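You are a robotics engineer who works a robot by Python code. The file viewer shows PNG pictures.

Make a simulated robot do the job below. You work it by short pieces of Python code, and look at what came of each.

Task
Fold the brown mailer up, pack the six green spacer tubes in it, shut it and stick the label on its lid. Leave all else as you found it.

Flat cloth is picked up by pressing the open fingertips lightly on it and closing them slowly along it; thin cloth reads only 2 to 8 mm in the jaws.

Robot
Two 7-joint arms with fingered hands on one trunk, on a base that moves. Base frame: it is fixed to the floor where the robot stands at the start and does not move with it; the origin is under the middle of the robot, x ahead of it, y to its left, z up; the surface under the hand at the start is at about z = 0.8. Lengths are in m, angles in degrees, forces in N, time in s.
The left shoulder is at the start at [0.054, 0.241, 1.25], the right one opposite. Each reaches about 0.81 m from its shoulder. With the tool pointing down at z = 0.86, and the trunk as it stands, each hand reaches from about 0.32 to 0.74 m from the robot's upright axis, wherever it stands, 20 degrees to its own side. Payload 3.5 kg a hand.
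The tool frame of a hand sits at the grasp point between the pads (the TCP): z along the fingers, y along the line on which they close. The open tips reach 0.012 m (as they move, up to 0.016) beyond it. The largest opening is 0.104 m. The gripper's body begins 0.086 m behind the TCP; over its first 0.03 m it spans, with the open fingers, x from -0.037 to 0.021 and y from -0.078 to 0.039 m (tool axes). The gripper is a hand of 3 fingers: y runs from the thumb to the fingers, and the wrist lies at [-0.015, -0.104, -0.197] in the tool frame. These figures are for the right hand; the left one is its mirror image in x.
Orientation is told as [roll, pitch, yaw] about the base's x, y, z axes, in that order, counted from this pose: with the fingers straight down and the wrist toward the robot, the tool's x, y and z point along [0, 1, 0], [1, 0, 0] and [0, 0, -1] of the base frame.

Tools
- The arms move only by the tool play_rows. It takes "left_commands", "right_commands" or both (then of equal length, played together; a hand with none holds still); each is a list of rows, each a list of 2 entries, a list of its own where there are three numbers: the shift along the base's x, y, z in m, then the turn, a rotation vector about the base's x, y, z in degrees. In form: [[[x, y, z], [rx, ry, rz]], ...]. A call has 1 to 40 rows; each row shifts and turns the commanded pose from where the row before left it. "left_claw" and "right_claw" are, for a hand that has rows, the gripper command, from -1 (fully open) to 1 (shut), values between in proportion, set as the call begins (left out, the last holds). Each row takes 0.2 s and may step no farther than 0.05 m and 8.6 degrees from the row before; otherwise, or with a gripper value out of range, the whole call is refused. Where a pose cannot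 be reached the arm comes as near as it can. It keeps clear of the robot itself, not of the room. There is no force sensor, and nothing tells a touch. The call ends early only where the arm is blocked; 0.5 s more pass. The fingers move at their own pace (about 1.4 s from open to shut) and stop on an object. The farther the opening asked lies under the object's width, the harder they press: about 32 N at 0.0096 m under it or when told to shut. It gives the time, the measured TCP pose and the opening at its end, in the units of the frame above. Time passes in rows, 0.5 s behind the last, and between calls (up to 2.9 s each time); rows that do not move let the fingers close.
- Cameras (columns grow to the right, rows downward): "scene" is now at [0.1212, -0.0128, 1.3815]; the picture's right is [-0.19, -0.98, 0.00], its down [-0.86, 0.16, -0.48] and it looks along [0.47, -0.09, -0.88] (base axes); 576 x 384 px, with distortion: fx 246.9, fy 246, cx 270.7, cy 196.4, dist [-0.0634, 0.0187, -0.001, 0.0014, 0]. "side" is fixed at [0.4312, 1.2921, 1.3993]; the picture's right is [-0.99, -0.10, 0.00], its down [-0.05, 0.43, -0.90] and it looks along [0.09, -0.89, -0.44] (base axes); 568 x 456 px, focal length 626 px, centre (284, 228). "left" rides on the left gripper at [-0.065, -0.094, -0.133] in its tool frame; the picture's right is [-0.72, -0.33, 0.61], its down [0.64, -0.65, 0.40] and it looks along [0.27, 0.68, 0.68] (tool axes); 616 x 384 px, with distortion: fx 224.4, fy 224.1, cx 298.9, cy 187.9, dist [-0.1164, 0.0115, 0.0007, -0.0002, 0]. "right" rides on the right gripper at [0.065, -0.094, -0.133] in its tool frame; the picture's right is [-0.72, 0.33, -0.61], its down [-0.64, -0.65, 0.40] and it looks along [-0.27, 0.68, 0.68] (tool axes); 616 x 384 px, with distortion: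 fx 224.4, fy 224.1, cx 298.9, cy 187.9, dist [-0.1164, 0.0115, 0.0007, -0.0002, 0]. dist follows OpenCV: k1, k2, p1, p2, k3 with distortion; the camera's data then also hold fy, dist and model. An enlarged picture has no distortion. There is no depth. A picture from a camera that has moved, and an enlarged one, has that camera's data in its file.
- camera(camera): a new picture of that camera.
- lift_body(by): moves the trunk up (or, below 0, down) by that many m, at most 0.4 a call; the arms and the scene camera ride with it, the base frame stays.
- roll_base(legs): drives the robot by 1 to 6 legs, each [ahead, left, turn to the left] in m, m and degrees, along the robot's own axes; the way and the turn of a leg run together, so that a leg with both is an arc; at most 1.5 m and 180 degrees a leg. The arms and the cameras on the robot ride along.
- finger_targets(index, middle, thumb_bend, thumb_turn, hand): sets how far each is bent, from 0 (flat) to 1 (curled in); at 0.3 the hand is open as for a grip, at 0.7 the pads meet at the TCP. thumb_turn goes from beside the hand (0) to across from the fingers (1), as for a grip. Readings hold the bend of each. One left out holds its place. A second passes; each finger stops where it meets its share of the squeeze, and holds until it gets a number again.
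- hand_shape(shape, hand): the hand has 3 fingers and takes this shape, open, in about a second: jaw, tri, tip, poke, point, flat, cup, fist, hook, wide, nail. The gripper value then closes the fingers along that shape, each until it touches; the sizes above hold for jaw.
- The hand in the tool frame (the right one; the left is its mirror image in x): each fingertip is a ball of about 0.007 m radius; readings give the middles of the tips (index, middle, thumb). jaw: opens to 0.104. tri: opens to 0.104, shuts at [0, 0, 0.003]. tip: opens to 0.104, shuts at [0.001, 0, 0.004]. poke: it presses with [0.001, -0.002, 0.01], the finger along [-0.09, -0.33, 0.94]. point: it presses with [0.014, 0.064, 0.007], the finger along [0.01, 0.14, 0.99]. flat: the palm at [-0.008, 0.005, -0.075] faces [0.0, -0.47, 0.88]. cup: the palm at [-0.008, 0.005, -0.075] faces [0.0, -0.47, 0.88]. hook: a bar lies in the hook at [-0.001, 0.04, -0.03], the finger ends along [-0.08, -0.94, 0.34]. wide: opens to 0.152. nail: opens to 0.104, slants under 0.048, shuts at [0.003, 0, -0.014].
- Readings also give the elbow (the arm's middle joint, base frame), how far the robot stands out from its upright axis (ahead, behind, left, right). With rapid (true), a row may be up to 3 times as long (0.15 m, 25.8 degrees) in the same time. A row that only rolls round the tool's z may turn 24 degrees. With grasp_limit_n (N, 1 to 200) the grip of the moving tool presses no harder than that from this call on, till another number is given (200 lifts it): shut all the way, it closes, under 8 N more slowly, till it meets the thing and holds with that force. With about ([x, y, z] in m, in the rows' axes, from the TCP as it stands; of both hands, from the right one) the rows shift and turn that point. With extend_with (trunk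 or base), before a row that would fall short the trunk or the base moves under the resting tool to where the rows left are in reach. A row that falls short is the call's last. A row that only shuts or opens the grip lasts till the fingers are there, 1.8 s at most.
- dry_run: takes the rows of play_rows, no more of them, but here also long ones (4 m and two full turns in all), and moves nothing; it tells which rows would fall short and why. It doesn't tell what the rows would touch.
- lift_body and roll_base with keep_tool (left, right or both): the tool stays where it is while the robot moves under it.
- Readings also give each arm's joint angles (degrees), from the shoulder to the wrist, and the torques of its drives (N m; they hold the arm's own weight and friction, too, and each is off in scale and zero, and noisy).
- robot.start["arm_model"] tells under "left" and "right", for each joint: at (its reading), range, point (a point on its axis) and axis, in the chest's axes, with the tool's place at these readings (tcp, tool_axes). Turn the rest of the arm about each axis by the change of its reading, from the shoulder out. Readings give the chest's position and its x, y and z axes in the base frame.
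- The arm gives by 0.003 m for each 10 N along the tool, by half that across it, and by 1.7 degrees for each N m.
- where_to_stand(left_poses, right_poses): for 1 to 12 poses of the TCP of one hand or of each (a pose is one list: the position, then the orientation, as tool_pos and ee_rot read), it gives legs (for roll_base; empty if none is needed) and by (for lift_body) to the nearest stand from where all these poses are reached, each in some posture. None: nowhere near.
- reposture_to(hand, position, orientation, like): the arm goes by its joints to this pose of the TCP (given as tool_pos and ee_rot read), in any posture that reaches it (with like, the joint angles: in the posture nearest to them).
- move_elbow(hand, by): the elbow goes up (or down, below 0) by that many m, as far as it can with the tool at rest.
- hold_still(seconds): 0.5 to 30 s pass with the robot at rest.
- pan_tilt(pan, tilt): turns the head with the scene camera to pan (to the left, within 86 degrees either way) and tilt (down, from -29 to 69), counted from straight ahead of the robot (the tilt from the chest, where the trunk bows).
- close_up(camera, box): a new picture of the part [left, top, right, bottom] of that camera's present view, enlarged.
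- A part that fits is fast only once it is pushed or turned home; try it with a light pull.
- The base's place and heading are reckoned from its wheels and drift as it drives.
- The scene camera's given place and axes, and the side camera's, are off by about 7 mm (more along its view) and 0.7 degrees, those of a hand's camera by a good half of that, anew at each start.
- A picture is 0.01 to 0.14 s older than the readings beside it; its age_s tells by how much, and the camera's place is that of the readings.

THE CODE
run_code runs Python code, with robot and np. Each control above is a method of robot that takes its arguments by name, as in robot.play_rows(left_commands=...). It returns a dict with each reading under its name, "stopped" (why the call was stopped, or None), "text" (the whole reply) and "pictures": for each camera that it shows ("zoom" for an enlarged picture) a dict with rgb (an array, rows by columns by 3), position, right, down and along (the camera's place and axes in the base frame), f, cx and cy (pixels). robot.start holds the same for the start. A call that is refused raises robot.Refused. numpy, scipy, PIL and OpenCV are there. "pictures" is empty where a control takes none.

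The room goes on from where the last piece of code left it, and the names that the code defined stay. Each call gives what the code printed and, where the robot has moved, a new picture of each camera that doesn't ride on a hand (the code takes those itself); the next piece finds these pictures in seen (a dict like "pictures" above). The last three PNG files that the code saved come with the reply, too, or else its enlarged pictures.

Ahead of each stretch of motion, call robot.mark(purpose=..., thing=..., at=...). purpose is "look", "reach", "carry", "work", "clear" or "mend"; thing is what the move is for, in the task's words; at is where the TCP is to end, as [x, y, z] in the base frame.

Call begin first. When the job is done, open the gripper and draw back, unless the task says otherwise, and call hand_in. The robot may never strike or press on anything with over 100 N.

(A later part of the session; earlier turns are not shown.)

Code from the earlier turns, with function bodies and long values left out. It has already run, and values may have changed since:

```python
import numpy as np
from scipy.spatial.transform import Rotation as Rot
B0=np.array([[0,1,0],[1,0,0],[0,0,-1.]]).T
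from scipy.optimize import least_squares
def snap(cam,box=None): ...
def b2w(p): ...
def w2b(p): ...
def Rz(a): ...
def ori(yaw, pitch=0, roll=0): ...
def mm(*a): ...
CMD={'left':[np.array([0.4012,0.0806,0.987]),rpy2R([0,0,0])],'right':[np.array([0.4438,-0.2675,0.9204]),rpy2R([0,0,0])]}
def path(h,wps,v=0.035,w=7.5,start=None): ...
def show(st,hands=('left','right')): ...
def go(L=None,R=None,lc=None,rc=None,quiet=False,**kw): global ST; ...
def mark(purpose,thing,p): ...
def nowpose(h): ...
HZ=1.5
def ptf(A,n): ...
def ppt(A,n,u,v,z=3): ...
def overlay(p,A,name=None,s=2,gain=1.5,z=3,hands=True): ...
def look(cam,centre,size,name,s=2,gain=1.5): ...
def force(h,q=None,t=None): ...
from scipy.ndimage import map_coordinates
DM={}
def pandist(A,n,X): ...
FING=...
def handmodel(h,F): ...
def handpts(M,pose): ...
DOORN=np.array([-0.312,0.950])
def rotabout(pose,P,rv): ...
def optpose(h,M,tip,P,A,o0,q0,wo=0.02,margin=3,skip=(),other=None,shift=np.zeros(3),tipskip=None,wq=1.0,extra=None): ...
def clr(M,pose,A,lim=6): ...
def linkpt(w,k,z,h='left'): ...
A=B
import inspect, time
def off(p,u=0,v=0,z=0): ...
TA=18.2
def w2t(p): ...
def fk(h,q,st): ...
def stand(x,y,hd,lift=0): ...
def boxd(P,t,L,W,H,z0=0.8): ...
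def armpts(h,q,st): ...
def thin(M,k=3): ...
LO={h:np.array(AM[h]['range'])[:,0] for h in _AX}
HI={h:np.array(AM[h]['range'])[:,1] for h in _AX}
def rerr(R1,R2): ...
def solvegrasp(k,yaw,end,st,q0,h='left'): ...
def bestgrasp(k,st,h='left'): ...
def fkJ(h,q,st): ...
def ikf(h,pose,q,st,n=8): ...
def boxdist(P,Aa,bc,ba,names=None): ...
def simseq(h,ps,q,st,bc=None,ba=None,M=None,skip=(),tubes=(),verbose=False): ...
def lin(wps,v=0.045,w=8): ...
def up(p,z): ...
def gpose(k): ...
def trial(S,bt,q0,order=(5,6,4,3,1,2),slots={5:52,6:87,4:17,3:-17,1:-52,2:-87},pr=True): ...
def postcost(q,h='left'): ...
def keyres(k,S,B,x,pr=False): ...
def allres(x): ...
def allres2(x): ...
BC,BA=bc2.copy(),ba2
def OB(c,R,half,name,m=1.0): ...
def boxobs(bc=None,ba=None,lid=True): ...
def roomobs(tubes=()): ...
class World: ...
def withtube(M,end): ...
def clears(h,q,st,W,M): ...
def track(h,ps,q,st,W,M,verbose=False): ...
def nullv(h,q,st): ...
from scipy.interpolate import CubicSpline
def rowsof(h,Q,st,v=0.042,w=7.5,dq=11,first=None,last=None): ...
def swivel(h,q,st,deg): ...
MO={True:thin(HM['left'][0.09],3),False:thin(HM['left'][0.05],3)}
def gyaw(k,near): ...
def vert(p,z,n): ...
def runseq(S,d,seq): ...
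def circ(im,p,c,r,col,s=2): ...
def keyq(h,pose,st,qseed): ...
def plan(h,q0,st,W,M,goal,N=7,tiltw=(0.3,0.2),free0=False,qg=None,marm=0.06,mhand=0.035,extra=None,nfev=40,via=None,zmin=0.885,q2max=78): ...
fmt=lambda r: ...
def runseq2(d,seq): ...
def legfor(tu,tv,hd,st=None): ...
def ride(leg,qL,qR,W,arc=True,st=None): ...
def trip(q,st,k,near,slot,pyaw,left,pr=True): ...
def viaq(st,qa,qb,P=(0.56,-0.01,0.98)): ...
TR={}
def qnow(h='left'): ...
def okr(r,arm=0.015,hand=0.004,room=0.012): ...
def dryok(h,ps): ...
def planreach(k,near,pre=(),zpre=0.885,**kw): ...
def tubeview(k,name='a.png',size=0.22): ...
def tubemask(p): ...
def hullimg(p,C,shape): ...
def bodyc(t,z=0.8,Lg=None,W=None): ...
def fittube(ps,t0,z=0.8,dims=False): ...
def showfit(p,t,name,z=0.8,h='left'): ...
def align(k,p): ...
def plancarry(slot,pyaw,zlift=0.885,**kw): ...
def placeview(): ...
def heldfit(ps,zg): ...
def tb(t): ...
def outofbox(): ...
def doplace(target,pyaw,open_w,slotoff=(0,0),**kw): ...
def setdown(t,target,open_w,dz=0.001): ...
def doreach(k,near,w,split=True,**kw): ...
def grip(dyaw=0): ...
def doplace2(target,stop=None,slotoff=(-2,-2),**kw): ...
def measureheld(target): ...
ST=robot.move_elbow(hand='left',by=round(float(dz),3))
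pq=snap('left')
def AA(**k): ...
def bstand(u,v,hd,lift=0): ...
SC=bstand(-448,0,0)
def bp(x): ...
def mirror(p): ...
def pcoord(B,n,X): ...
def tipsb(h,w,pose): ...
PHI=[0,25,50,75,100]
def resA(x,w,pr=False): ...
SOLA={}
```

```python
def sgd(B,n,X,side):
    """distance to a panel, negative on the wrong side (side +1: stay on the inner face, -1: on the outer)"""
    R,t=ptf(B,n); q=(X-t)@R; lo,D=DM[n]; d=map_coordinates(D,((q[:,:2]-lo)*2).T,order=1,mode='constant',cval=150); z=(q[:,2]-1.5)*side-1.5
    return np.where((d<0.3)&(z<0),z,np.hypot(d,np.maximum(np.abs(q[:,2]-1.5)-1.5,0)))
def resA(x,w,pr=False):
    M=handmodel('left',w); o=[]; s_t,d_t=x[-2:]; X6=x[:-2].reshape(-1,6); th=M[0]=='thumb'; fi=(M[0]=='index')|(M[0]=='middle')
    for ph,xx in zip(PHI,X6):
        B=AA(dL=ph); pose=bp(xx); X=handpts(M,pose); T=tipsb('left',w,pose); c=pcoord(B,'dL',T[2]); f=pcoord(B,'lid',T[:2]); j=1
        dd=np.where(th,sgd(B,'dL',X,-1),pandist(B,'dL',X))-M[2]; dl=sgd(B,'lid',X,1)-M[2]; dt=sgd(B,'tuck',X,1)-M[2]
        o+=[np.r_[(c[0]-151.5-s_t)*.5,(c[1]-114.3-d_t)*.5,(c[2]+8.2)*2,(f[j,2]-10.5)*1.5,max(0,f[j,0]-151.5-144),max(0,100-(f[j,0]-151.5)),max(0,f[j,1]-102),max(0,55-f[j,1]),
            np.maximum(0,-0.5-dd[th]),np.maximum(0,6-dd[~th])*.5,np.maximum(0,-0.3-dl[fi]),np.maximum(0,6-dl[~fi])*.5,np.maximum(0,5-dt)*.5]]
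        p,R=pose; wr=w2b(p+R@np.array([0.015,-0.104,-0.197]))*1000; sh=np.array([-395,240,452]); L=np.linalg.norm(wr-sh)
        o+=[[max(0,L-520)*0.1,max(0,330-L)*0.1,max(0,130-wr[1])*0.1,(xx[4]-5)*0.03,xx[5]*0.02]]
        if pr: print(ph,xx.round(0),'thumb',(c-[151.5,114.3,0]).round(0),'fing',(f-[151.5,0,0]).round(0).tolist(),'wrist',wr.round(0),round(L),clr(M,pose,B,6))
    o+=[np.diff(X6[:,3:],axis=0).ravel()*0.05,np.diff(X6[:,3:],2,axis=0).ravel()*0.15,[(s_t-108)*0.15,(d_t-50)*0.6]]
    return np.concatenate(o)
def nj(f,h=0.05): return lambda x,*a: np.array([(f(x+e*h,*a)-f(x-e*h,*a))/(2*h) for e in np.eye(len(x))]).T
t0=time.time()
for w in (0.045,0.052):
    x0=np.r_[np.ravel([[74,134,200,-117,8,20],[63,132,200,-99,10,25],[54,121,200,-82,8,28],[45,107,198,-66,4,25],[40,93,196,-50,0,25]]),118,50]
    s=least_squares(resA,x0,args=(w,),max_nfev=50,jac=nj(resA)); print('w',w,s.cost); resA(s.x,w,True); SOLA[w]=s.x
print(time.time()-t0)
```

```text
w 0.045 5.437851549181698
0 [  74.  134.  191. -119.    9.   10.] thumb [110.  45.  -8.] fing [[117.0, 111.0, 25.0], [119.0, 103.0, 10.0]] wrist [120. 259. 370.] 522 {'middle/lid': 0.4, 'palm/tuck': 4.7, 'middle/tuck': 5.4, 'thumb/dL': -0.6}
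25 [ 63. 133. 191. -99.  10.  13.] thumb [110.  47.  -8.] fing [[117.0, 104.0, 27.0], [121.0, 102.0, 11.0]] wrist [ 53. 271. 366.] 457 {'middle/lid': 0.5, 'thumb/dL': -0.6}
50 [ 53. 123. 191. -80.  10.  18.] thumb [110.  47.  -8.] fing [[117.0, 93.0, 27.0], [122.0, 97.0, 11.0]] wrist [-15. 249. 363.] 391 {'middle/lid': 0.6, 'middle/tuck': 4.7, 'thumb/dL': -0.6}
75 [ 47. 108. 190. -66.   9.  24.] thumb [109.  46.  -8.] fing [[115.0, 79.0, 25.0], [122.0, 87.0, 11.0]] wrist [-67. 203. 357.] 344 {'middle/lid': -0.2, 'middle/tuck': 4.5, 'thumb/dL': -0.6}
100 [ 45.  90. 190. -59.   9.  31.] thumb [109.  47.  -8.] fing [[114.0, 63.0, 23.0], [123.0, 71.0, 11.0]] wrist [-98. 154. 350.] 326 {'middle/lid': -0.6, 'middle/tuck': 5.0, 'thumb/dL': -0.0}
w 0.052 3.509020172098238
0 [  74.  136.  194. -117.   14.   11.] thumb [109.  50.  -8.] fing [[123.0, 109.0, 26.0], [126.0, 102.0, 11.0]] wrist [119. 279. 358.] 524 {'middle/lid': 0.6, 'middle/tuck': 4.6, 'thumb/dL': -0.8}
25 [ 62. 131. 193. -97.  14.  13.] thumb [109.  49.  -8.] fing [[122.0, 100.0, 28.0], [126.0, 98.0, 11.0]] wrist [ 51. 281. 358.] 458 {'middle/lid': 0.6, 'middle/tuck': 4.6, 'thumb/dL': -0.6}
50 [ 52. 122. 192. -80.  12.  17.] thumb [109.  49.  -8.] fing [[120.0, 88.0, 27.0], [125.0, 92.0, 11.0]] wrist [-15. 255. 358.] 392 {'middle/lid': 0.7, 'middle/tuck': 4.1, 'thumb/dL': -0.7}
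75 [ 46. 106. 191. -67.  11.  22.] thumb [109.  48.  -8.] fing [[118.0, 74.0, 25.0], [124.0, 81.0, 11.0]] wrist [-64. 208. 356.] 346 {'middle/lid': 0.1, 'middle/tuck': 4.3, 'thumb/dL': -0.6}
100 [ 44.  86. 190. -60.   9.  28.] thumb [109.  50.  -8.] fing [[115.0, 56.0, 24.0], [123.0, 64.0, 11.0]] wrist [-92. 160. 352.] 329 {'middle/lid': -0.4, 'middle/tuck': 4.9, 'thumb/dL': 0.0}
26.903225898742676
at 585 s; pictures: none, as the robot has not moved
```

```python
KF=[(0,0),(0,25),(0,50),(0,75),(0,99),(17,99),(34,99),(51,99)]
def resB(x,w,pr=False,tau=50):
    M=handmodel('left',w); o=[]; s_t,d_t=x[-2:]; X6=x[:-2].reshape(-1,6); th=M[0]=='thumb'; fi=(M[0]=='index')|(M[0]=='middle')
    for i,((li,ph),xx) in enumerate(zip(KF,X6)):
        B=AA(dL=ph,lid=li); pose=bp(xx); X=handpts(M,pose); T=tipsb('left',w,pose); c=pcoord(B,'dL',T[2]); f=pcoord(B,'lid',T[:2]); j=1; last=i==len(KF)-1
        dd=np.where(th,sgd(B,'dL',X,-1),pandist(B,'dL',X))-M[2]; dl=sgd(B,'lid',X,1)-M[2]; dt=sgd(AA(lid=li,tuck=tau if last else 0),'tuck',X,1)-M[2]
        gap=f[j,2]-10.5; wg=1.5 if (i<3 or last) else 0.3 if i==3 else 0.05
        o+=[np.r_[(c[0]-151.5-s_t)*.4,(c[1]-114.3-d_t)*.4,(c[2]+8.2)*2,gap*wg,max(0,f[j,0]-151.5-144),max(0,100-(f[j,0]-151.5)),max(0,f[j,1]-102),max(0,55-f[j,1]),
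            np.maximum(0,-0.5-dd[th]),np.maximum(0,5-dd[~th])*.5,np.maximum(0,-0.3-dl[fi]),np.maximum(0,6-dl[~fi])*.5,np.maximum(0,(2 if last else 5)-dt)*.5]]
        if last: o+=[np.maximum(0,5-np.minimum(pandist(B,'sL',X),pandist(B,'F',X))+M[2])*.5]
        p,R=pose; wr=w2b(p+R@np.array([0.015,-0.104,-0.197]))*1000; sh=np.array([-395,240,452]); L=np.linalg.norm(wr-sh)
        o+=[[max(0,L-520)*0.1,max(0,345-L)*0.1,max(0,170-wr[1])*0.1,max(0,190-wr[2])*0.05,(xx[4]-5)*0.02,xx[5]*0.01]]
        if pr: print(li,ph,xx.round(0),'thumb',(c-[151.5,114.3,0]).round(0),'fing',(f-[151.5,0,0]).round(0).tolist(),'wrist',wr.round(0),round(L),clr(M,pose,AA(dL=ph,lid=li,tuck=tau if last else 0),5))
    o+=[np.diff(X6[:,3:],axis=0).ravel()*0.06,np.diff(X6[:,3:],2,axis=0).ravel()*0.1,[(s_t-112)*0.15,(d_t-49)*0.6]]
    return np.concatenate(o)
def tox(pose):
    R=Rz(-BA)@pose[1]@B0.T; e=Rot.from_matrix(R).as_euler('ZYX',degrees=True); return np.r_[w2b(pose[0])*1000,e[0],-e[1],e[2]]
def lidrot(pose,a): return rotabout(pose,mm(79,0,74),Rz(BA)@np.array([0,-a,0]))
from scipy.optimize._numdiff import approx_derivative
t0=time.time(); SOLB={}
for w in (0.045,):
    XA=SOLA[w][:-2].reshape(-1,6); x0=np.r_[XA.ravel(),np.ravel([tox(lidrot(bp(XA[-1]),a)) for a in (17,34,51)]),112,48]
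    s=least_squares(resB,x0,args=(w,),max_nfev=40,jac=lambda x,w:approx_derivative(resB,x,method='2-point',abs_step=0.03,args=(w,))); print('w',w,s.cost); resB(s.x,w,True); SOLB[w]=s.x
print(time.time()-t0)
```

```text
w 0.045 27.789966188378052
0 0 [  74.  133.  177. -120.   11.   10.] thumb [95. 44. -8.] fing [[104.0, 111.0, 26.0], [107.0, 102.0, 11.0]] wrist [126. 265. 351.] 531 {'middle/lid': 0.6, 'palm/tuck': 4.9, 'middle/tuck': 4.5, 'thumb/dL': -1.2}
0 25 [ 63. 132. 179. -99.  15.  12.] thumb [95. 46. -8.] fing [[107.0, 104.0, 27.0], [111.0, 102.0, 10.0]] wrist [ 61. 285. 341.] 471 {'middle/lid': 0.5, 'thumb/dL': -0.3}
0 50 [ 54. 124. 181. -81.  19.  16.] thumb [95. 45. -8.] fing [[112.0, 94.0, 27.0], [116.0, 98.0, 11.0]] wrist [ -9. 278. 329.] 407 {'middle/lid': 0.5, 'thumb/dL': 0.0}
0 75 [ 47. 110. 184. -70.  25.  21.] thumb [95. 44. -8.] fing [[117.0, 82.0, 28.0], [122.0, 89.0, 13.0]] wrist [-65. 256. 311.] 359 {'middle/lid': 3.4, 'thumb/dL': 0.0}
0 99 [ 39.  93. 187. -73.  33.  30.] thumb [95. 45. -8.] fing [[123.0, 66.0, 37.0], [130.0, 74.0, 24.0]] wrist [-96. 245. 281.] 345 {'thumb/dL': -0.0}
17 99 [ 10.  94. 170. -80.  37.  43.] thumb [94. 45. -8.] fing [[123.0, 67.0, 34.0], [128.0, 75.0, 20.0]] wrist [-142.  246.  231.] 336 {'thumb/dL': -0.0}
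34 99 [-10.  92. 143. -80.  32.  62.] thumb [94. 45. -8.] fing [[112.0, 64.0, 28.0], [119.0, 73.0, 14.0]] wrist [-198.  207.  180.] 338 {'middle/lid': 4.5, 'thumb/dL': -0.0}
51 99 [-15.  89. 110. -77.  20.  82.] thumb [92. 41. -8.] fing [[91.0, 61.0, 24.0], [100.0, 67.0, 11.0]] wrist [-229.  155.  114.] 386 {'middle/lid': 0.9, 'palm/tuck': 0.8, 'thumb/dL': -0.2}
13.910942077636719
at 585 s; pictures: none, as the robot has not moved
```

```python
W1,W2=0.045,0.006; HW={W1:handmodel('left',W1),W2:handmodel('left',W2)}
def resC(x,pr=False,tau=55):
    o=[]; s_t,d_t,ph3=x[-3:]; X6=x[:-3].reshape(-1,6)
    KF=[(0,0,0,W1),(1,0,25,W1),(2,0,48,W1),(3,0,ph3,W1),(3,0,97,W2),(4,16,97,W2),(5,32,97,W2),(6,48,97,W2)]
    for i,(j,li,ph,w) in enumerate(KF):
        xx=X6[j]; M=HW[w]; th=M[0]=='thumb'; fi=(M[0]=='index')|(M[0]=='middle'); last=i==len(KF)-1
        B=AA(dL=ph,lid=li); pose=bp(xx); X=handpts(M,pose); T=tipsb('left',w,pose); c=pcoord(B,'dL',T[2]); f=pcoord(B,'lid',T[:2]); g=pcoord(B,'dL',T[:2])
        dd=np.where(th,sgd(B,'dL',X,-1),sgd(B,'dL',X,1))-M[2]; dl=sgd(B,'lid',X,1)-M[2]; dt=sgd(AA(lid=li,tuck=tau if last else 0),'tuck',X,1)-M[2]
        o+=[np.r_[(c[0]-151.5-s_t)*.3,(c[1]-114.3-d_t)*.3,(c[2]+8.2)*2,(f[1,2]-10.5)*(1.5 if i<2 else 0.6 if i==2 else 0),max(0,f[1,0]-151.5-144),max(0,f[1,1]-102),
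            np.maximum(0,-0.5-dd[th]),np.maximum(0,(5 if w==W1 else -0.5)-dd[fi])*.5,np.maximum(0,5-dd[~th&~fi])*.5,np.maximum(0,-0.3-dl[fi]),np.maximum(0,6-dl[~fi])*.5,np.maximum(0,5-dt)*.5]]
        if w==W2: o+=[np.maximum(0,g[:,0]-151.5-(147.5-0.353*(g[:,1]-114.3))+5)*.7,np.maximum(0,g[:,1]-114.3-58)*.7]
        if last: o+=[np.maximum(0,5-np.minimum(pandist(B,'sL',X),pandist(B,'F',X))+M[2])*.5]
        p,R=pose; wr=w2b(p+R@np.array([0.015,-0.104,-0.197]))*1000; sh=np.array([-395,240,452]); L=np.linalg.norm(wr-sh)
        o+=[[max(0,L-520)*0.1,max(0,340-L)*0.1,max(0,170-wr[1])*0.1,max(0,200-wr[2])*0.05,(xx[4]-5)*0.02,xx[5]*0.01]]
        if pr: print(li,round(ph),w,xx.round(0),'thumb',(c-[151.5,114.3,0]).round(0),'fing',((f-[151.5,0,0]) if w==W1 else g-[151.5,114.3,0]).round(0).tolist(),'wrist',wr.round(0),round(L),clr(M,pose,AA(dL=ph,lid=li,tuck=tau if last else 0),5))
    o+=[np.diff(X6[:,3:],axis=0).ravel()*0.06,np.diff(X6[:,3:],2,axis=0).ravel()*0.08,[(s_t-105)*0.1,(d_t-47)*0.6]]
    return np.concatenate(o)
t0=time.time(); P3=np.array([33,110,192,-88,22,22.])
x0=np.r_[[74,134,191,-119,11,10],[63,133,191,-101,14,13],[53,123,191,-88,18,18],P3,np.ravel([tox(lidrot(bp(P3),a)) for a in (16,32,48)]),108,47,72]
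s=least_squares(resC,x0,max_nfev=60,jac=lambda x:approx_derivative(resC,x,method='2-point',abs_step=0.03)); print(s.cost); resC(s.x,True); SOLC=s.x
print(time.time()-t0)
```

```text
7.111816032623016
0 0 0.045 [  74.  133.  188. -119.   10.   10.] thumb [107.  44.  -8.] fing [[114.0, 110.0, 26.0], [117.0, 102.0, 10.0]] wrist [122. 262. 364.] 525 {'middle/lid': 0.4, 'palm/tuck': 4.8, 'thumb/dL': -0.9}
0 25 0.045 [ 63. 131. 187. -99.  10.  12.] thumb [106.  46.  -8.] fing [[114.0, 103.0, 27.0], [117.0, 101.0, 10.0]] wrist [ 59. 270. 363.] 464 {'middle/lid': 0.5, 'thumb/dL': -0.6}
0 48 0.045 [ 55. 121. 187. -85.   9.  17.] thumb [106.  44.  -8.] fing [[113.0, 92.0, 28.0], [117.0, 94.0, 11.0]] wrist [  2. 251. 361.] 407 {'middle/lid': 1.3, 'thumb/dL': -0.6}
0 73 0.045 [ 33. 108. 185. -91.   8.  26.] thumb [105.  49.  -8.] fing [[109.0, 79.0, 52.0], [116.0, 79.0, 37.0]] wrist [-36. 238. 353.] 373 {'thumb/dL': 0.0}
0 97 0.006 [ 33. 108. 185. -91.   8.  26.] thumb [107.  44.  -8.] fing [[106.0, 52.0, 12.0], [114.0, 36.0, 13.0]] wrist [-36. 238. 353.] 373 {'index/dL': 2.0, 'thumb/dL': -0.0, 'middle/dL': 3.3}
16 97 0.006 [   1.  108.  167. -101.    8.   38.] thumb [106.  46.  -8.] fing [[107.0, 57.0, 11.0], [113.0, 41.0, 14.0]] wrist [-83. 252. 315.] 341 {'index/dL': 0.8, 'thumb/dL': 0.0, 'middle/dL': 3.9}
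32 97 0.006 [ -22.  109.  142. -110.    7.   53.] thumb [106.  46.  -8.] fing [[108.0, 58.0, 9.0], [114.0, 43.0, 14.0]] wrist [-119.  272.  261.] 337 {'index/dL': -0.5, 'thumb/dL': -0.0, 'middle/dL': 3.5}
48 97 0.006 [ -37.  110.  112. -115.    2.   69.] thumb [105.  45.  -8.] fing [[110.0, 58.0, 9.0], [116.0, 43.0, 13.0]] wrist [-153.  283.  193.] 357 {'middle/tuck': 4.7, 'index/dL': -1.1, 'thumb/dL': -0.0, 'middle/dL': 3.0}
16.8701810836792
at 585 s; pictures: none, as the robot has not moved
```

```python
XC=SOLC[:-3].reshape(-1,6).copy()
def spl(X,n):
    cs=CubicSpline(np.arange(len(X)),X,bc_type='natural'); return [bp(cs(s)) for s in np.linspace(0,len(X)-1,n+1)[1:]]
def flapseq():
    K0=bp(XC[0]); pre=off(K0,0,-2,62); pre2=off(K0,-32,22,75)
    return dict(pre2=pre2,app=[off(K0,-10,6,70),pre,off(K0,0,-1,35),off(K0,0,0,12),K0],fold=spl(XC[:4],10),low=spl(XC[3:],10))
FS={'left':flapseq()}; FS['right']={k:([mirror(p) for p in v] if isinstance(v,list) else mirror(v)) for k,v in FS['left'].items()}
def doorob(): return [OB(np.r_[-DOORN*(0.755+0.5),1.0],np.c_[np.r_[DOORN,0],np.r_[-DOORN[1],DOORN[0],0],[0,0,1]],(0.5,3,2),'door')]
W=World(roomobs()+boxobs()+doorob()); Wn=World(roomobs()+boxobs(lid=False)+doorob())
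M75={h:thin(handmodel(h,0.075)) for h in ('left','right')}
lout=(mm(-45,165,190),ori(-35,5,8))
psL=outofbox()+path('left',[(mm(-15,110,140),ori(-10,4,8)),lout],start=outofbox()[-1],v=0.04)
ql,r,_=track('left',psL,qnow(),ST,W,MO[True]); print(len(psL),ql.round(0),fmt(r))
leg=legfor(0.0625,-0.033,BA-TA); print(leg,ride(leg,ql,qnow('right'),W))
for h,q in (('left',ql),('right',qnow('right'))):
    for d in (0,):
        g=FS[h]['pre2']; qg=keyq(h,g,SC,[75,45,-70,70,110,-70,-80] if h=='left' else [75,45,-70,70,110,-70,-80])
        Q,_,c=plan(h,q,SC,W,M75[h],lambda t:g,qg=qg,N=6); ps=rowsof(h,Q,SC,last=g)
        q1,r,_=track(h,ps,q,SC,W,M75[h]); print(h,len(ps),q1.round(0),fmt(r))
        for k in ('app','fold','low'):
            q1,r,_=track(h,FS[h][k],q1,SC,Wn,M75[h]); print('   ',k,q1.round(0),fmt(r),'elbow',(w2b(fk(h,q1,SC)[2][3])*1000).round(0))
```

```text
9 [  91.   58. -103.  137.   35.  -65.   65.] e0.1 arm 0.036 card hand 0.006 boxF room 0.147 card q4 102 lim 7 dq 8
[0.0491, -0.0526, 8.8] (array([ 0.063, -0.033]), -34.7, {'leftarm': (0.116, 'card'), 'lefthand': (0.042, 'boxdust'), 'rightarm': (0.189, 'door'), 'righthand': (0.113, 'boxR'), 'door': 0.179, 'edge': np.float64(0.192)})
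left 16 [ 88.  42. -80.  78. 130. -80. -89.] e0.1 arm 0.131 card hand 0.026 boxlid room 0.171 card q4 78 lim 11 dq 10
    app [ 82.  32. -82.  63. 127. -78. -99.] e0.1 arm 0.100 card hand 0.103 boxL room 0.212 wall q4 63 lim 34 dq 8 elbow [-131.  378.  392.]
    fold [ 85.  53. -97. 112.  85. -28. -42.] e0.1 arm 0.100 card hand 0.095 boxL room 0.153 card q4 71 lim 32 dq 9 elbow [-193.  463.  412.]
    low [ 52.  62. -94. 116.  50.  11. -76.] e0.1 arm -0.015 card hand 0.028 boxF room 0.037 card q4 115 lim 23 dq 7 elbow [-275.  493.  333.]
right 16 [  64.   29.  -35.   78.  100. -103.  -79.] e0.1 arm 0.127 door hand 0.029 boxdust room 0.141 door q4 78 lim 12 dq 6
    app [ 63.  23. -39.  63.  94. -97. -92.] e0.1 arm 0.132 door hand 0.103 boxR room 0.147 door q4 63 lim 13 dq 8 elbow [-142. -340.  316.]
    fold [ 39.  37. -35. 112.  69. -66. -53.] e0.1 arm 0.139 door hand 0.095 boxR room 0.153 door q4 71 lim 22 dq 8 elbow [-235. -409.  255.]
    low [   3.   45.  -30.  116.   97.  -29. -140.] e0.1 arm 0.157 boxR hand 0.028 boxF room 0.257 door q4 115 lim 23 dq 16 elbow [-378. -445.  227.]
at 585 s; pictures: none, as the robot has not moved
```

```python
for S in [(-448,0,0,0),(-435,-25,0,0),(-435,-25,0,0.05),(-440,-10,-8,0.05),(-440,-10,-8,0.09)]:
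    st=bstand(*S); print(S,w2t(b2w(np.array([S[0],S[1],0])/1000))[:2].round(3))
    for h,q0,ds in (('left',[88,42,-80,78,130,-80,-89],(0,-25,-50)),('right',[64,29,-35,78,100,-103,-79],(0,))):
        for d in ds:
            q1=swivel(h,keyq(h,FS[h]['pre2'],st,q0),st,d); qs=q1
            q1,r,Q=track(h,FS[h]['app']+FS[h]['fold']+FS[h]['low'],q1,st,Wn,M75[h]); print('   ',h,d,qs.round(0),Q[14].round(0),q1.round(0),fmt(r)[:22],'q4 %.0f lim %.0f dq %.0f'%(r['q4'],r['lim'],r['dq']))
```

```text
(-448, 0, 0, 0) [ 0.062 -0.033]
    left 0 [ 88.  42. -80.  78. 129. -80. -89.] [ 85.  53. -96. 112.  85. -29. -42.] [ 52.  62. -94. 116.  51.  11. -76.] e0.1 arm -0.015 card h q4 63 lim 23 dq 9
    left -25 [ 99.  42. -98.  78. 141. -74. -95.] [ 112.   45. -131.  112.  102.   -8.  -46.] [  92.   48. -146.  116.   89.   38. -100.] e0.1 arm -0.011 card h q4 63 lim 1 dq 18
    left -50 [ 109.   40. -115.   78.  153.  -69. -103.] [ 117.   41. -139.  112.  139.   -2.  -80.] [  79.   56. -128.  116.   80.   26.  -98.] e0.1 arm -0.017 card h q4 63 lim 7 dq 11
    right 0 [  64.   29.  -35.   78.  100. -103.  -79.] [ 39.  37. -35. 112.  69. -66. -53.] [   3.   45.  -30.  116.   97.  -29. -140.] e0.1 arm 0.132 door ha q4 63 lim 13 dq 16
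(-435, -25, 0, 0) [ 0.059 -0.061]
    left 0 [ 88.  47. -80.  82. 130. -81. -90.] [ 83.  58. -94. 115.  88. -30. -47.] [  12.   60.  -46.  117.  129.  -16. -164.] e0.1 arm -0.009 card h q4 68 lim 8 dq 23
    left -25 [ 99.  47. -98.  81. 140. -75. -96.] [ 107.   53. -125.  115.  100.  -14.  -50.] [  59.   66. -105.  117.   52.   17.  -77.] e0.1 arm -0.010 card h q4 68 lim 19 dq 11
    left -50 [ 110.   45. -115.   81.  152.  -70. -103.] [ 118.   47. -140.  115.  134.   -4.  -79.] [  12.   60.  -47.  117.  130.  -16. -165.] e0.1 arm -0.009 card h q4 68 lim 6 dq 21
    right 0 [  63.   28.  -35.   83.   99. -100.  -74.] [ 39.  35. -38. 115.  65. -66. -48.] [  10.   50.  -44.  119.   91.  -18. -132.] e0.1 arm 0.132 door ha q4 69 lim 15 dq 19
(-435, -25, 0, 0.05) [ 0.059 -0.061]
    left 0 [ 83.  46. -81.  80. 128. -77. -95.] [ 78.  56. -97. 111.  86. -24. -50.] [   4.   51.  -39.  108.  127.  -24. -171.] e0.3 arm -0.003 card h q4 63 lim 1 dq 24
    left -25 [  94.   46.  -99.   80.  139.  -71. -101.] [ 105.   48. -132.  111.  105.   -4.  -57.] [  82.   49. -144.  108.   79.   42.  -95.] e0.1 arm -0.002 card h q4 63 lim 1 dq 8
    left -50 [ 104.   44. -116.   80.  151.  -66. -108.] [ 108.   46. -137.  111.  139.   -2.  -89.] [   4.   50.  -39.  108.  126.  -24. -170.] e0.1 arm -0.003 card h q4 63 lim 2 dq 20
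    right 0 [ 58.  28. -37.  82.  96. -97. -80.] [ 34.  34. -38. 111.  63. -61. -54.] [   4.   41.  -38.  109.  103.  -24. -152.] e0.1 arm 0.132 door ha q4 64 lim 18 dq 19
(-440, -10, -8, 0.05) [ 0.063 -0.045]
    left 0 [ 81.  58. -81.  90. 129. -72. -92.] [ 75.  65. -96. 117.  74. -22. -38.] [ 17.  65. -65. 112.  30.  16. -66.] e0.1 arm -0.008 card h q4 74 lim 21 dq 11
    left -25 [ 94.  58. -99.  90. 137. -67. -97.] [  99.   61. -125.  117.   66.  -11.  -23.] [  8.  63. -54. 112.  11.  14. -49.] e0.1 arm -0.008 card h q4 74 lim 15 dq 15
    left -50 [ 106.   56. -117.   89.  147.  -63. -104.] [ 114.   53. -146.  117.  146.    5.  -95.] [  66.   63. -126.  112.   75.   34.  -99.] e0.3 arm -0.012 card h q4 74 lim 1 dq 16
    right 0 [  65.   17.  -42.   67.   95. -100.  -88.] [ 41.  26. -44. 101.  67. -62. -61.] [  11.   34.  -39.  102.   99.  -35. -151.] e0.1 arm 0.132 door ha q4 44 lim 16 dq 14
(-440, -10, -8, 0.09) [ 0.063 -0.045]
    left 0 [ 77.  57. -82.  87. 128. -70. -96.] [ 71.  63. -99. 113.  71. -17. -38.] [ 20.  61. -71. 103.  31.  21. -68.] e0.1 arm -0.005 card h q4 70 lim 27 dq 11
    left -25 [  89.   57. -100.   87.  137.  -64. -101.] [ 107.   50. -146.  113.  119.    9.  -71.] [  73.   51. -143.  103.   82.   49. -100.] e0.1 arm 0.003 card ha q4 70 lim 1 dq 12
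    left -50 [ 101.   55. -117.   87.  148.  -60. -108.] [ 103.   53. -140.  113.  139.    6.  -93.] [  60.   58. -124.  103.   72.   39.  -96.] e0.1 arm -0.006 card h q4 70 lim 7 dq 16
    right 0 [ 62.  17. -43.  64.  93. -97. -93.] [ 38.  25. -45.  97.  66. -58. -67.] [   9.   29.  -37.   94.  104.  -38. -162.] e0.1 arm 0.132 door ha q4 35 lim 10 dq 14
at 585 s; pictures: none, as the robot has not moved
```

```python
HWh={h:{W1:handmodel(h,W1),W2:handmodel(h,W2)} for h in('left','right')}; Wr=World(roomobs()+doorob()); LAM=48
def resD(x,h,st,tau,qref,pr=False):
    o=[]; s_t,d_t,ph3=x[-3:]; Q=x[:-3].reshape(-1,7); sg=1 if h=='left' else -1; dn='dL' if h=='left' else 'dR'; S=np.array([1,sg,1])
    KF=[(0,0,0,W1),(1,0,25,W1),(2,0,48,W1),(3,0,ph3,W1),(3,0,97,W2),(4,LAM/3,97,W2),(5,LAM*2/3,97,W2),(6,LAM,97,W2)]; Rs=[]
    for i,(j,li,ph,w) in enumerate(KF):
        q=Q[j]; p,R,pts,P,r=armpts(h,q,st); pose=(p,R); M=HWh[h][w]; th=M[0]=='thumb'; fi=(M[0]=='index')|(M[0]=='middle'); last=i==len(KF)-1
        B=AA(**{dn:ph,'lid':li}); X=handpts(M,pose); T=tipsb(h,w,pose); c=pcoord(B,dn,T[2])*S; f=pcoord(B,'lid',T[:2])*S; g=pcoord(B,dn,T[:2])*S
        dd=np.where(th,sgd(B,dn,X,-1),sgd(B,dn,X,1))-M[2]; dl=sgd(B,'lid',X,1)-M[2]; Bt=AA(lid=li,tuck=tau if last else 0); dt=sgd(Bt,'tuck',X,1)-M[2]
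        o+=[np.r_[(c[0]-151.5-s_t)*.3,(c[1]-114.3-d_t)*.3,(c[2]+8.2)*2,(f[1,2]-10.5)*(1.5 if i<2 else 0.6 if i==2 else 0),max(0,f[1,0]-151.5-144),max(0,f[1,1]-102),
            np.maximum(0,-0.5-dd[th]),np.maximum(0,(5 if w==W1 else -0.5)-dd[fi])*.5,np.maximum(0,5-dd[~th&~fi])*.5,np.maximum(0,-0.3-dl[fi]),np.maximum(0,6-dl[~fi])*.5,np.maximum(0,6-dt)*.5]]
        if w==W2: o+=[np.maximum(0,g[:,0]-151.5-(147.5-0.353*(g[:,1]-114.3))+5)*.7,np.maximum(0,g[:,1]-114.3-56)*.7]
        if last: o+=[np.maximum(0,5-np.minimum(pandist(B,'s'+dn[1],X),pandist(B,'F',X))+M[2])*.5]
        ca=(Wr.d(P)-r).min(); o+=[[max(0,0.055-ca)*200,max(0,45-q[3])*.1,max(0,q[3]-125)*.1,max(0,q[5]+25)*0.1,max(0,q[1]-72)*.1],np.maximum(0,LO[h]+22-q)*.2,np.maximum(0,q-HI[h]+22)*.2]
        if i!=4: Rs.append(R)
        if pr: print(round(li),round(ph),w,tox(pose).round(0),q.round(0),'th',(c-[151.5,114.3,0]).round(0),'f',((f-[151.5,0,0]) if w==W1 else g-[151.5,114.3,0]).round(0).tolist(),'arm %.3f'%ca,clr(M,pose,AA(**{dn:ph,'lid':li,'tuck':tau if last else 0}),5))
    D=np.diff(Q,axis=0); o+=[D.ravel()*0.03,np.diff(Q,2,axis=0).ravel()*0.03,[nullv(h,(a+b)/2,st)@(b-a)*0.5 for a,b in zip(Q[:-1],Q[1:])],np.concatenate([rerr(a,b)[0] for a,b in zip(Rs[:-1],Rs[1:])])*0.05]
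    o+=[[(s_t-107)*0.1,(d_t-46)*0.6,nullv(h,Q[0],st)@(Q[0]-qref)*0.08]]
    return np.concatenate(o)
SC=bstand(-445,-5,0); SOLD={}; t0=time.time()
for h,q0,tau in (('left',[88,42,-80,78,130,-80,-89],0),('right',[64,29,-35,78,100,-103,-79],52)):
    XX=XC.copy()
    if h=='left': XX[4:,3:]=[[-92,14,32],[-92,20,38],[-92,25,45]]
    K=[bp(x) if h=='left' else mirror(bp(x)) for x in XX]; q=keyq(h,FS[h]['pre2'],SC,q0); Qs=[]
    for k in K: q=keyq(h,k,SC,q); Qs.append(q)
    x0=np.r_[np.ravel(Qs),107,46,73]; a=(h,SC,tau,Qs[0])
    s=least_squares(resD,x0,args=a,max_nfev=45,jac=lambda x,*a:approx_derivative(resD,x,method='2-point',abs_step=0.004,args=a)); print(h,s.cost,time.time()-t0); resD(s.x,*a,True); SOLD[h]=s.x
```

```text
left 23.640621023870363 29.32430648803711
0 0 0.045 [  74.  133.  201. -119.    9.   11.] [ 83.  35. -81.  67. 126. -77. -97.] th [120.  44.  -8.] f [[127.0, 110.0, 26.0], [130.0, 102.0, 10.0]] arm 0.105 {'middle/lid': 0.5, 'thumb/dL': -0.5}
0 25 0.045 [  63.  130.  200. -100.    7.   13.] [ 82.  46. -84.  89. 117. -55. -73.] th [120.  44.  -8.] f [[125.0, 102.0, 27.0], [129.0, 99.0, 11.0]] arm 0.110 {'middle/lid': 0.7, 'thumb/dL': -0.4}
0 48 0.045 [ 55. 121. 201. -86.   9.  17.] [ 84.  52. -90. 104. 100. -37. -48.] th [119.  43.  -8.] f [[126.0, 91.0, 29.0], [131.0, 93.0, 12.0]] arm 0.115 {'middle/lid': 2.1, 'thumb/dL': -0.0}
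0 73 0.045 [ 33. 108. 199. -94.   8.  30.] [ 83.  55. -92. 115.  84. -29. -45.] th [119.  48.  -8.] f [[123.0, 79.0, 53.0], [131.0, 79.0, 38.0]] arm 0.100 {'thumb/dL': 0.0}
0 97 0.006 [ 33. 108. 199. -94.   8.  30.] [ 83.  55. -92. 115.  84. -29. -45.] th [121.  43.  -8.] f [[120.0, 52.0, 12.0], [129.0, 37.0, 13.0]] arm 0.100 {'index/dL': 1.7, 'thumb/dL': -0.0, 'middle/dL': 3.5}
16 97 0.006 [ -1. 108. 181. -96.  12.  36.] [ 74.  61. -92. 123.  68. -19. -39.] th [120.  45.  -8.] f [[122.0, 54.0, 12.0], [128.0, 38.0, 13.0]] arm 0.063 {'index/dL': 1.7, 'thumb/dL': -0.0, 'middle/dL': 3.0}
32 97 0.006 [-27. 108. 156. -98.   7.  39.] [ 65.  62. -87. 128.  48. -24. -30.] th [121.  44.  -8.] f [[123.0, 54.0, 11.0], [125.0, 37.0, 14.0]] arm 0.047 {'index/dL': 1.4, 'thumb/dL': -0.0, 'middle/dL': 4.0}
48 97 0.006 [-46. 108. 125. -95.  10.  56.] [ 20.  59. -58. 129.  -0. -18. -15.] th [122.  46.  -8.] f [[124.0, 53.0, 12.0], [126.0, 36.0, 13.0]] arm 0.034 {'index/dL': 2.4, 'thumb/dL': 0.0, 'middle/dL': 2.8}
right 6.02354762982103 62.068345069885254
0 0 0.045 [  74. -133.  188.  119.   10.  -11.] [ 63.  23. -40.  65.  95. -96. -91.] th [107.  44.  -8.] f [[115.0, 110.0, 26.0], [118.0, 102.0, 10.0]] arm 0.131 {'middle/lid': 0.5, 'thumb/dR': -1.0}
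0 25 0.045 [  63. -130.  188.  100.   10.  -12.] [ 52.  31. -36.  87.  88. -81. -68.] th [106.  45.  -8.] f [[114.0, 102.0, 27.0], [117.0, 100.0, 10.0]] arm 0.162 {'middle/lid': 0.5, 'thumb/dR': -0.5}
0 48 0.045 [  55. -122.  189.   85.   14.  -16.] [ 42.  35. -33. 103.  78. -67. -51.] th [106.  43.  -8.] f [[117.0, 92.0, 28.0], [122.0, 94.0, 11.0]] arm 0.198 {'middle/lid': 1.3, 'thumb/dR': 0.0}
0 73 0.045 [  31. -109.  186.   99.    9.  -34.] [ 35.  39. -34. 114.  73. -60. -65.] th [105.  47.  -8.] f [[110.0, 80.0, 57.0], [119.0, 79.0, 42.0]] arm 0.205 {'thumb/dR': 0.0}
0 97 0.006 [  31. -109.  186.   99.    9.  -34.] [ 35.  39. -34. 114.  73. -60. -65.] th [108.  44.  -8.] f [[107.0, 54.0, 11.0], [116.0, 40.0, 14.0]] arm 0.205 {'index/dR': 1.1, 'thumb/dR': -0.0, 'middle/dR': 3.6}
16 97 0.006 [   1. -109.  167.  105.    9.  -45.] [ 24.  44. -32. 121.  73. -48. -78.] th [106.  45.  -8.] f [[107.0, 56.0, 10.0], [115.0, 41.0, 13.0]] arm 0.217 {'index/dR': 0.3, 'thumb/dR': -0.0, 'middle/dR': 3.5}
32 97 0.006 [ -21. -109.  143.  108.    6.  -55.] [ 13.  46. -32. 123.  70. -35. -92.] th [106.  44.  -8.] f [[108.0, 56.0, 10.0], [115.0, 41.0, 14.0]] arm 0.233 {'index/dR': 0.0, 'thumb/dR': -0.0, 'middle/dR': 3.5}
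48 97 0.006 [ -36. -109.  112.  109.   -3.  -68.] [   4.   46.  -36.  123.   62.  -22. -107.] th [106.  44.  -8.] f [[107.0, 56.0, 9.0], [113.0, 41.0, 14.0]] arm 0.252 {'index/dR': -0.6, 'thumb/dR': -0.0, 'middle/dR': 4.2}
at 585 s; pictures: none, as the robot has not moved
```

```python
def resE(x,h,st,qref,KF,pr=False):
    o=[]; s_t,d_t=x[-2:]; Q=x[:-2].reshape(-1,7); sg=1 if h=='left' else -1; dn='dL' if h=='left' else 'dR'; S=np.array([1,sg,1]); Rs=[]; w=W1
    for i,(li,ph) in enumerate(KF):
        q=Q[i]; p,R,pts,P,r=armpts(h,q,st); pose=(p,R); M=HWh[h][w]; th=M[0]=='thumb'; fi=(M[0]=='index')|(M[0]=='middle')
        B=AA(**{dn:ph,'lid':li}); X=handpts(M,pose); T=tipsb(h,w,pose); c=pcoord(B,dn,T[2])*S; f=pcoord(B,'lid',T[:2])*S
        dd=np.where(th,sgd(B,dn,X,-1),sgd(B,dn,X,1))-M[2]; dl=sgd(B,'lid',X,1)-M[2]; dt=sgd(B,'tuck',X,1)-M[2]
        o+=[np.r_[(c[0]-151.5-s_t)*.3,(c[1]-114.3-d_t)*.3,(c[2]+8.2)*2,(f[1,2]-10.5)*(1.5 if i<2 else 0.6 if i==2 else 0),max(0,f[1,0]-151.5-144),max(0,f[1,1]-102),
            np.maximum(0,-0.5-dd[th]),np.maximum(0,5-dd[~th])*.5,np.maximum(0,(-0.3 if i<3 else 3)-dl[fi]),np.maximum(0,6-dl[~fi])*.5,np.maximum(0,6-dt)*.5]]
        ca=(Wr.d(P)-r).min(); o+=[[max(0,0.065-ca)*200,max(0,45-q[3])*.1,max(0,q[3]-128)*.1,max(0,q[5]+25)*0.1,max(0,q[1]-72)*.1,max(0,130-sg*w2b(pts[5])[1]*1000)*0.1],np.maximum(0,LO[h]+15-q)*.2,np.maximum(0,q-HI[h]+15)*.2]; Rs.append(R)
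        if pr: print(round(li),round(ph),tox(pose).round(0),q.round(0),'th',(c-[151.5,114.3,0]).round(0),'f',(f-[151.5,0,0]).round(0).tolist(),'arm %.3f'%ca,'wr',(w2b(pts[5])*1000).round(0),clr(M,pose,B,5))
    D=np.diff(Q,axis=0); o+=[D.ravel()*0.03,np.diff(Q,2,axis=0).ravel()*0.03,[nullv(h,(a+b)/2,st)@(b-a)*0.5 for a,b in zip(Q[:-1],Q[1:])],np.concatenate([rerr(a,b)[0] for a,b in zip(Rs[:-1],Rs[1:])])*0.05]
    o+=[[(s_t-110)*0.1,(d_t-46)*0.6,nullv(h,Q[0],st)@(Q[0]-qref)*0.05]]
    return np.concatenate(o)
KFL=[(0,0),(0,25),(0,48),(0,73),(0,98),(14,98),(28,98),(42,98)]; SOLE={}; t0=time.time()
for S in [(-455,-10,0,0)]:
    st=bstand(*S); h='left'; XA=SOLA[0.045][:-2].reshape(-1,6); P4=np.array([40,90,192,-65,5,22.])
    K=[bp(x) for x in XA[:4]]+[bp(P4)]+[(lidrot(bp(P4),a)[0],lidrot(bp(P4),a*0.6)[1]) for a in (14,28,42)]; q=keyq(h,FS[h]['pre2'],st,[88,42,-80,78,130,-80,-89]); Qs=[]
    for k in K: q=keyq(h,k,st,q); Qs.append(q)
    a=(h,st,Qs[0],KFL); s=least_squares(resE,np.r_[np.ravel(Qs),112,46],args=a,max_nfev=50,jac=lambda x,*a:approx_derivative(resE,x,method='2-point',abs_step=0.004,args=a)); print(S,s.cost,time.time()-t0); resE(s.x,*a,True); SOLE[S]=s.x
```

```text
(-455, -10, 0, 0) 4.681015307549188 37.89132022857666
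0 0 [  74.  133.  195. -119.    7.   11.] [ 84.  33. -83.  64. 125. -77. -98.] th [115.  45.  -8.] f [[119.0, 110.0, 25.0], [122.0, 102.0, 10.0]] arm 0.107 wr [114. 255. 378.] {'middle/lid': 0.5, 'thumb/dL': -0.9}
0 25 [ 63. 130. 192. -99.   3.  10.] [ 86.  42. -87.  85. 116. -58. -71.] th [114.  45.  -8.] f [[115.0, 102.0, 27.0], [118.0, 99.0, 11.0]] arm 0.117 wr [ 61. 246. 384.] {'middle/lid': 0.5, 'thumb/dL': -0.7}
0 48 [ 55. 121. 192. -85.   2.  15.] [ 89.  47. -94. 100.  98. -42. -43.] th [114.  44.  -8.] f [[114.0, 92.0, 28.0], [118.0, 93.0, 11.0]] arm 0.125 wr [ 10. 230. 382.] {'middle/lid': 1.5, 'thumb/dL': -0.7}
0 73 [ 42. 107. 190. -81.  -1.  20.] [ 91.  47. -98. 109.  77. -41. -22.] th [114.  46.  -8.] f [[110.0, 78.0, 39.0], [116.0, 80.0, 22.0]] arm 0.129 wr [-25. 198. 383.] {'thumb/dL': -0.2}
0 98 [ 37.  88. 189. -79.  -3.  26.] [ 90.  44. -98. 115.  58. -45.  -6.] th [114.  46.  -8.] f [[107.0, 59.0, 42.0], [115.0, 61.0, 27.0]] arm 0.126 wr [-53. 165. 378.] {'thumb/dL': -0.1}
14 98 [ 11.  88. 173. -79.  -6.  31.] [ 86.  44. -99. 122.  43. -51.   4.] th [114.  45.  -8.] f [[103.0, 59.0, 44.0], [108.0, 61.0, 27.0]] arm 0.108 wr [-94. 155. 359.] {'thumb/dL': -0.1}
28 98 [-12.  88. 152. -80.  -7.  36.] [  81.   44. -100.  127.   30.  -55.    8.] th [114.  45.  -8.] f [[101.0, 59.0, 48.0], [103.0, 61.0, 31.0]] arm 0.086 wr [-127.  151.  332.] {'thumb/dL': -0.3}
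42 98 [-30.  88. 126. -82.  -8.  39.] [  76.   44. -103.  129.   20.  -56.    8.] th [115.  46.  -8.] f [[102.0, 60.0, 54.0], [100.0, 60.0, 37.0]] arm 0.065 wr [-151.  151.  302.] {'thumb/dL': -0.6}
at 585 s; pictures: none, as the robot has not moved
```

```python
SCp=(-455,-10,0,0); SC=bstand(*SCp); LAM=45; t0=time.time()
KFL=[(0,0),(0,25),(0,48),(0,73),(0,98),(15,98),(30,98),(45,98)]
x=SOLE[SCp]; a=('left',SC,x[:7],KFL); s=least_squares(resE,x,args=a,max_nfev=15,jac=lambda x,*a:approx_derivative(resE,x,method='2-point',abs_step=0.004,args=a)); resE(s.x,*a,True); XL=np.array([tox(fk('left',q,SC)[:2]) for q in s.x[:-2].reshape(-1,7)])
x=SOLD['right'].copy(); Qr=[keyq('right',fk('right',q,bstand(-445,-5,0))[:2],SC,q) for q in x[:-3].reshape(-1,7)]; x[:-3]=np.ravel(Qr); a=('right',SC,52,Qr[0])
s=least_squares(resD,x,args=a,max_nfev=25,jac=lambda x,*a:approx_derivative(resD,x,method='2-point',abs_step=0.004,args=a)); resD(s.x,*a,True); XR=np.array([tox(fk('right',q,SC)[:2]) for q in s.x[:-3].reshape(-1,7)])
def flapseq2():
    F={}
    for h,X,sg in (('left',XL,1),('right',XR,-1)):
        K0=bp(X[0]); F[h]=dict(pre2=off(K0,-32,22*sg,72),app=[off(K0,-12,7*sg,66),off(K0,-1,-1*sg,58)],down=[off(K0,0,-1*sg,35),off(K0,0,0,12),K0],fold=spl(X[:4],10))
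    F['left']['close']=spl(XL[3:5],4); F['right']['close']=[bp(XR[3])]*4; F['left']['low']=spl(XL[4:],10); F['right']['low']=spl(XR[3:],10)
    return F
FS=flapseq2()
lout=(mm(-35,170,170),ori(-50,0,8)); psL=outofbox()+path('left',[(mm(-12,112,135),ori(-14,3,8)),lout],start=outofbox()[-1],v=0.04)
ql,r,_=track('left',psL,qnow(),ST,W,MO[True]); print(len(psL),ql.round(0),fmt(r))
leg=legfor(*w2t(b2w(np.array([SCp[0],SCp[1],0])/1000))[:2],BA-TA); print(leg,ride(leg,ql,qnow('right'),W))
for h,q in (('left',ql),('right',qnow('right'))):
    g=FS[h]['pre2']; qg=keyq(h,g,SC,[80,42,-70,75,120,-80,-85])
    Q,_,c=plan(h,q,SC,W,M75[h],lambda t:g,qg=qg,N=6); ps=rowsof(h,Q,SC,last=g)
    q1,r,_=track(h,ps,q,SC,W,M75[h]); print(h,len(ps),q1.round(0),fmt(r))
    for k in ('app','down','fold','close','low'):
        q1,r,_=track(h,FS[h][k],q1,SC,Wn,M75[h]); print('   ',k,q1.round(0),fmt(r))
print(time.time()-t0)
```

```text
0 0 [  74.  133.  195. -119.    6.   11.] [ 85.  34. -85.  65. 126. -76. -98.] th [115.  45.  -8.] f [[119.0, 110.0, 25.0], [122.0, 102.0, 10.0]] arm 0.110 wr [113. 254. 379.] {'middle/lid': 0.5, 'thumb/dL': -0.9}
0 25 [ 63. 130. 192. -99.   3.  10.] [ 87.  42. -89.  85. 117. -57. -71.] th [114.  45.  -8.] f [[115.0, 102.0, 27.0], [118.0, 99.0, 11.0]] arm 0.122 wr [ 61. 245. 384.] {'middle/lid': 0.5, 'thumb/dL': -0.7}
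0 48 [ 55. 121. 192. -85.   2.  14.] [ 90.  47. -96. 100. 100. -42. -44.] th [114.  44.  -8.] f [[114.0, 92.0, 28.0], [118.0, 93.0, 12.0]] arm 0.129 wr [ 11. 230. 383.] {'middle/lid': 1.5, 'thumb/dL': -0.7}
0 73 [ 42. 107. 190. -82.  -2.  17.] [  94.   45. -100.  107.   83.  -41.  -24.] th [114.  45.  -8.] f [[109.0, 78.0, 39.0], [114.0, 80.0, 23.0]] arm 0.138 wr [-17. 196. 386.] {'thumb/dL': -0.1}
0 98 [ 37.  88. 188. -80.  -6.  23.] [  94.   41. -102.  112.   65.  -45.   -8.] th [114.  46.  -8.] f [[105.0, 59.0, 43.0], [111.0, 61.0, 27.0]] arm 0.141 wr [-42. 159. 385.] {'thumb/dL': 0.0}
15 98 [  9.  88. 170. -79.  -9.  29.] [  91.   41. -103.  120.   49.  -51.    3.] th [114.  45.  -8.] f [[100.0, 60.0, 46.0], [104.0, 61.0, 29.0]] arm 0.124 wr [-85. 146. 364.] {'thumb/dL': -0.3}
30 98 [-15.  88. 147. -81.  -9.  35.] [  85.   43. -105.  127.   32.  -54.    9.] th [114.  45.  -8.] f [[100.0, 60.0, 51.0], [101.0, 60.0, 34.0]] arm 0.096 wr [-126.  147.  332.] {'thumb/dL': -0.5}
45 98 [-33.  88. 119. -84. -10.  41.] [  78.   43. -108.  129.   15.  -56.   10.] th [115.  46.  -8.] f [[102.0, 60.0, 57.0], [101.0, 59.0, 40.0]] arm 0.065 wr [-160.  150.  293.] {'thumb/dL': -0.5}
0 0 0.045 [  74. -133.  189.  119.   10.  -11.] [ 65.  22. -41.  60.  95. -96. -93.] th [107.  44.  -8.] f [[115.0, 110.0, 26.0], [118.0, 102.0, 10.0]] arm 0.132 {'middle/lid': 0.5, 'thumb/dR': -1.0}
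0 25 0.045 [  63. -130.  188.  100.    9.  -12.] [ 54.  30. -38.  83.  88. -81. -69.] th [106.  45.  -8.] f [[114.0, 102.0, 27.0], [117.0, 100.0, 11.0]] arm 0.162 {'middle/lid': 0.5, 'thumb/dR': -0.5}
0 48 0.045 [  55. -122.  190.   85.   13.  -16.] [ 44.  34. -35. 100.  78. -67. -52.] th [106.  43.  -8.] f [[117.0, 92.0, 28.0], [121.0, 94.0, 11.0]] arm 0.199 {'middle/lid': 1.3, 'thumb/dR': 0.0}
0 73 0.045 [  31. -108.  186.   98.    8.  -34.] [ 38.  38. -36. 112.  72. -60. -64.] th [105.  47.  -8.] f [[109.0, 80.0, 57.0], [119.0, 79.0, 42.0]] arm 0.205 {'thumb/dR': 0.0}
0 97 0.006 [  31. -108.  186.   98.    8.  -34.] [ 38.  38. -36. 112.  72. -60. -64.] th [108.  44.  -8.] f [[107.0, 54.0, 11.0], [116.0, 40.0, 14.0]] arm 0.205 {'index/dR': 1.1, 'thumb/dR': -0.0, 'middle/dR': 3.6}
15 97 0.006 [   3. -109.  169.  104.    8.  -44.] [ 27.  43. -35. 119.  70. -48. -75.] th [106.  45.  -8.] f [[107.0, 56.0, 10.0], [115.0, 41.0, 14.0]] arm 0.215 {'index/dR': 0.5, 'thumb/dR': -0.0, 'middle/dR': 3.6}
30 97 0.006 [ -19. -109.  146.  106.    6.  -55.] [ 17.  45. -35. 123.  66. -36. -86.] th [106.  45.  -8.] f [[108.0, 56.0, 10.0], [115.0, 41.0, 14.0]] arm 0.229 {'index/dR': 0.2, 'thumb/dR': -0.0, 'middle/dR': 3.6}
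45 97 0.006 [ -34. -109.  118.  107.   -1.  -66.] [  8.  46. -38. 122.  57. -23. -98.] th [106.  44.  -8.] f [[107.0, 56.0, 10.0], [114.0, 41.0, 14.0]] arm 0.246 {'index/dR': -0.2, 'thumb/dR': 0.0, 'middle/dR': 4.1}
10 [  95.   59. -107.  128.   47.  -50.   42.] e0.1 arm 0.036 card hand 0.006 boxF room 0.134 card q4 102 lim 16 dq 12
[0.0427, -0.0629, 8.8] (array([ 0.051, -0.037]), -34.7, {'leftarm': (0.109, 'card'), 'lefthand': (0.043, 'boxdust'), 'rightarm': (0.185, 'door'), 'righthand': (0.12, 'boxR'), 'door': 0.175, 'edge': np.float64(0.198)})
left 13 [ 93.  43. -86.  79. 130. -78. -91.] e0.0 arm 0.132 card hand 0.030 boxlid room 0.166 card q4 79 lim 19 dq 11
    app [ 92.  35. -87.  67. 130. -79. -94.] e0.1 arm 0.144 card hand 0.167 boxL room 0.225 wall q4 67 lim 34 dq 7
    down [ 86.  34. -88.  65. 129. -75. -99.] e0.0 arm 0.117 card hand 0.112 boxL room 0.217 card q4 65 lim 35 dq 2
    fold [  99.   44. -106.  107.   85.  -38.  -23.] e0.1 arm 0.120 card hand 0.104 boxB room 0.182 card q4 72 lim 37 dq 8
    close [  99.   40. -107.  112.   66.  -42.   -6.] e0.1 arm 0.150 card hand 0.100 boxB room 0.202 card q4 108 lim 32 dq 5
    low [  82.   42. -112.  129.   14.  -55.   14.] e0.1 arm 0.073 card hand 0.040 boxL room 0.173 card q4 115 lim 15 dq 6
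right 16 [  65.   28.  -35.   76.   99. -102.  -80.] e0.1 arm 0.122 door hand 0.027 boxdust room 0.137 door q4 76 lim 13 dq 7
    app [  69.   21.  -38.   64.   95. -100.  -86.] e0.1 arm 0.133 door hand 0.147 door room 0.147 door q4 64 lim 14 dq 8
    down [ 64.  21. -39.  60.  93. -97. -93.] e0.0 arm 0.132 door hand 0.103 boxR room 0.146 door q4 60 lim 16 dq 3
    fold [ 37.  37. -34. 112.  71. -61. -64.] e0.1 arm 0.140 door hand 0.095 boxR room 0.155 door q4 68 lim 23 dq 8
    close [ 37.  37. -34. 112.  71. -61. -64.] e0.1 arm 0.210 door hand 0.095 boxR room 0.248 door q4 112 lim 32 dq 0
    low [   7.   45.  -36.  122.   59.  -25. -100.] e0.1 arm 0.160 boxR hand 0.035 boxF room 0.254 door q4 115 lim 21 dq 4
33.9288489818573
at 585 s; pictures: none, as the robot has not moved
```

```python
CMD['left'][0]=CMD['left'][0]+Rz(BA)@np.array([5,0,0.5])/1000
psL=outofbox()+path('left',[(mm(-12,112,135),ori(-14,3,8)),lout],start=outofbox()[-1],v=0.04)
mark('reach','dust flaps of the mailer',FS['left']['down'][-1][0])
if dryok('left',psL):
    go(L=psL); rd=ride(leg,qnow(),qnow('right'),W); print(rd)
    sb=look('scene',mm(0,0,40),0.34,'c.png',gain=1.7); p_side0=look('side',mm(0,0,60),0.4,None)
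    if min(rd[2][k][0] for k in ('leftarm','lefthand','rightarm','righthand'))>0.025:
        ST=robot.roll_base(legs=[leg]); print(ST['stopped'],(w2b(np.r_[ST['robot x, y, heading'][:2],0.8])*1000).round(0),ST['robot x, y, heading'][2]-BA)
        for h in ('left','right'):
            p,R=nowpose(h); pf=fk(h,qnow(h),ST)[0]; print(h,((p-ST[h+'_tool_pos'])*1000).round(1),((pf-ST[h+'_tool_pos'])*1000).round(1)); CMD[h]=[(p+np.array(ST[h+'_tool_pos'])+pf)/3,R]
        p1=look('scene',mm(20,0,120),0.62,None); overlay(p1,A,'a.png',gain=1.6)
        p2=look('side',mm(0,0,140),0.5,None); overlay(p2,A,'b.png')
```

```text
left tcp(box) [-34.  171.4 169.5] dev [ 1.   1.4 -0.5] rotdev [ 0.1 -0.1 -0.3] w 0.0843 jaw [0.38, 0.38, 0.38, 0.98]
    tips(box) [[-6.2, 129.8, 164.9], [6.3, 140.7, 167.1], [-66.1, 210.8, 166.9]] q [93.4, 59.2, -106.0, 128.3, 47.6, -50.3, 40.5]
(array([ 0.051, -0.037]), -34.7, {'leftarm': (0.108, 'card'), 'lefthand': (0.044, 'boxdust'), 'rightarm': (0.185, 'door'), 'righthand': (0.119, 'boxR'), 'door': 0.175, 'edge': np.float64(0.198)})
None [-450.   -6.    0.] 0.1999999999999993
left [-0.3  3.3 -0.8] [-1.1  0.8 -1.1]
right [-0.1  0.2  0.2] [-2.  -0.7 -2. ]
at 589 s; pictures: scene, side, c.png, a.png, b.png
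```

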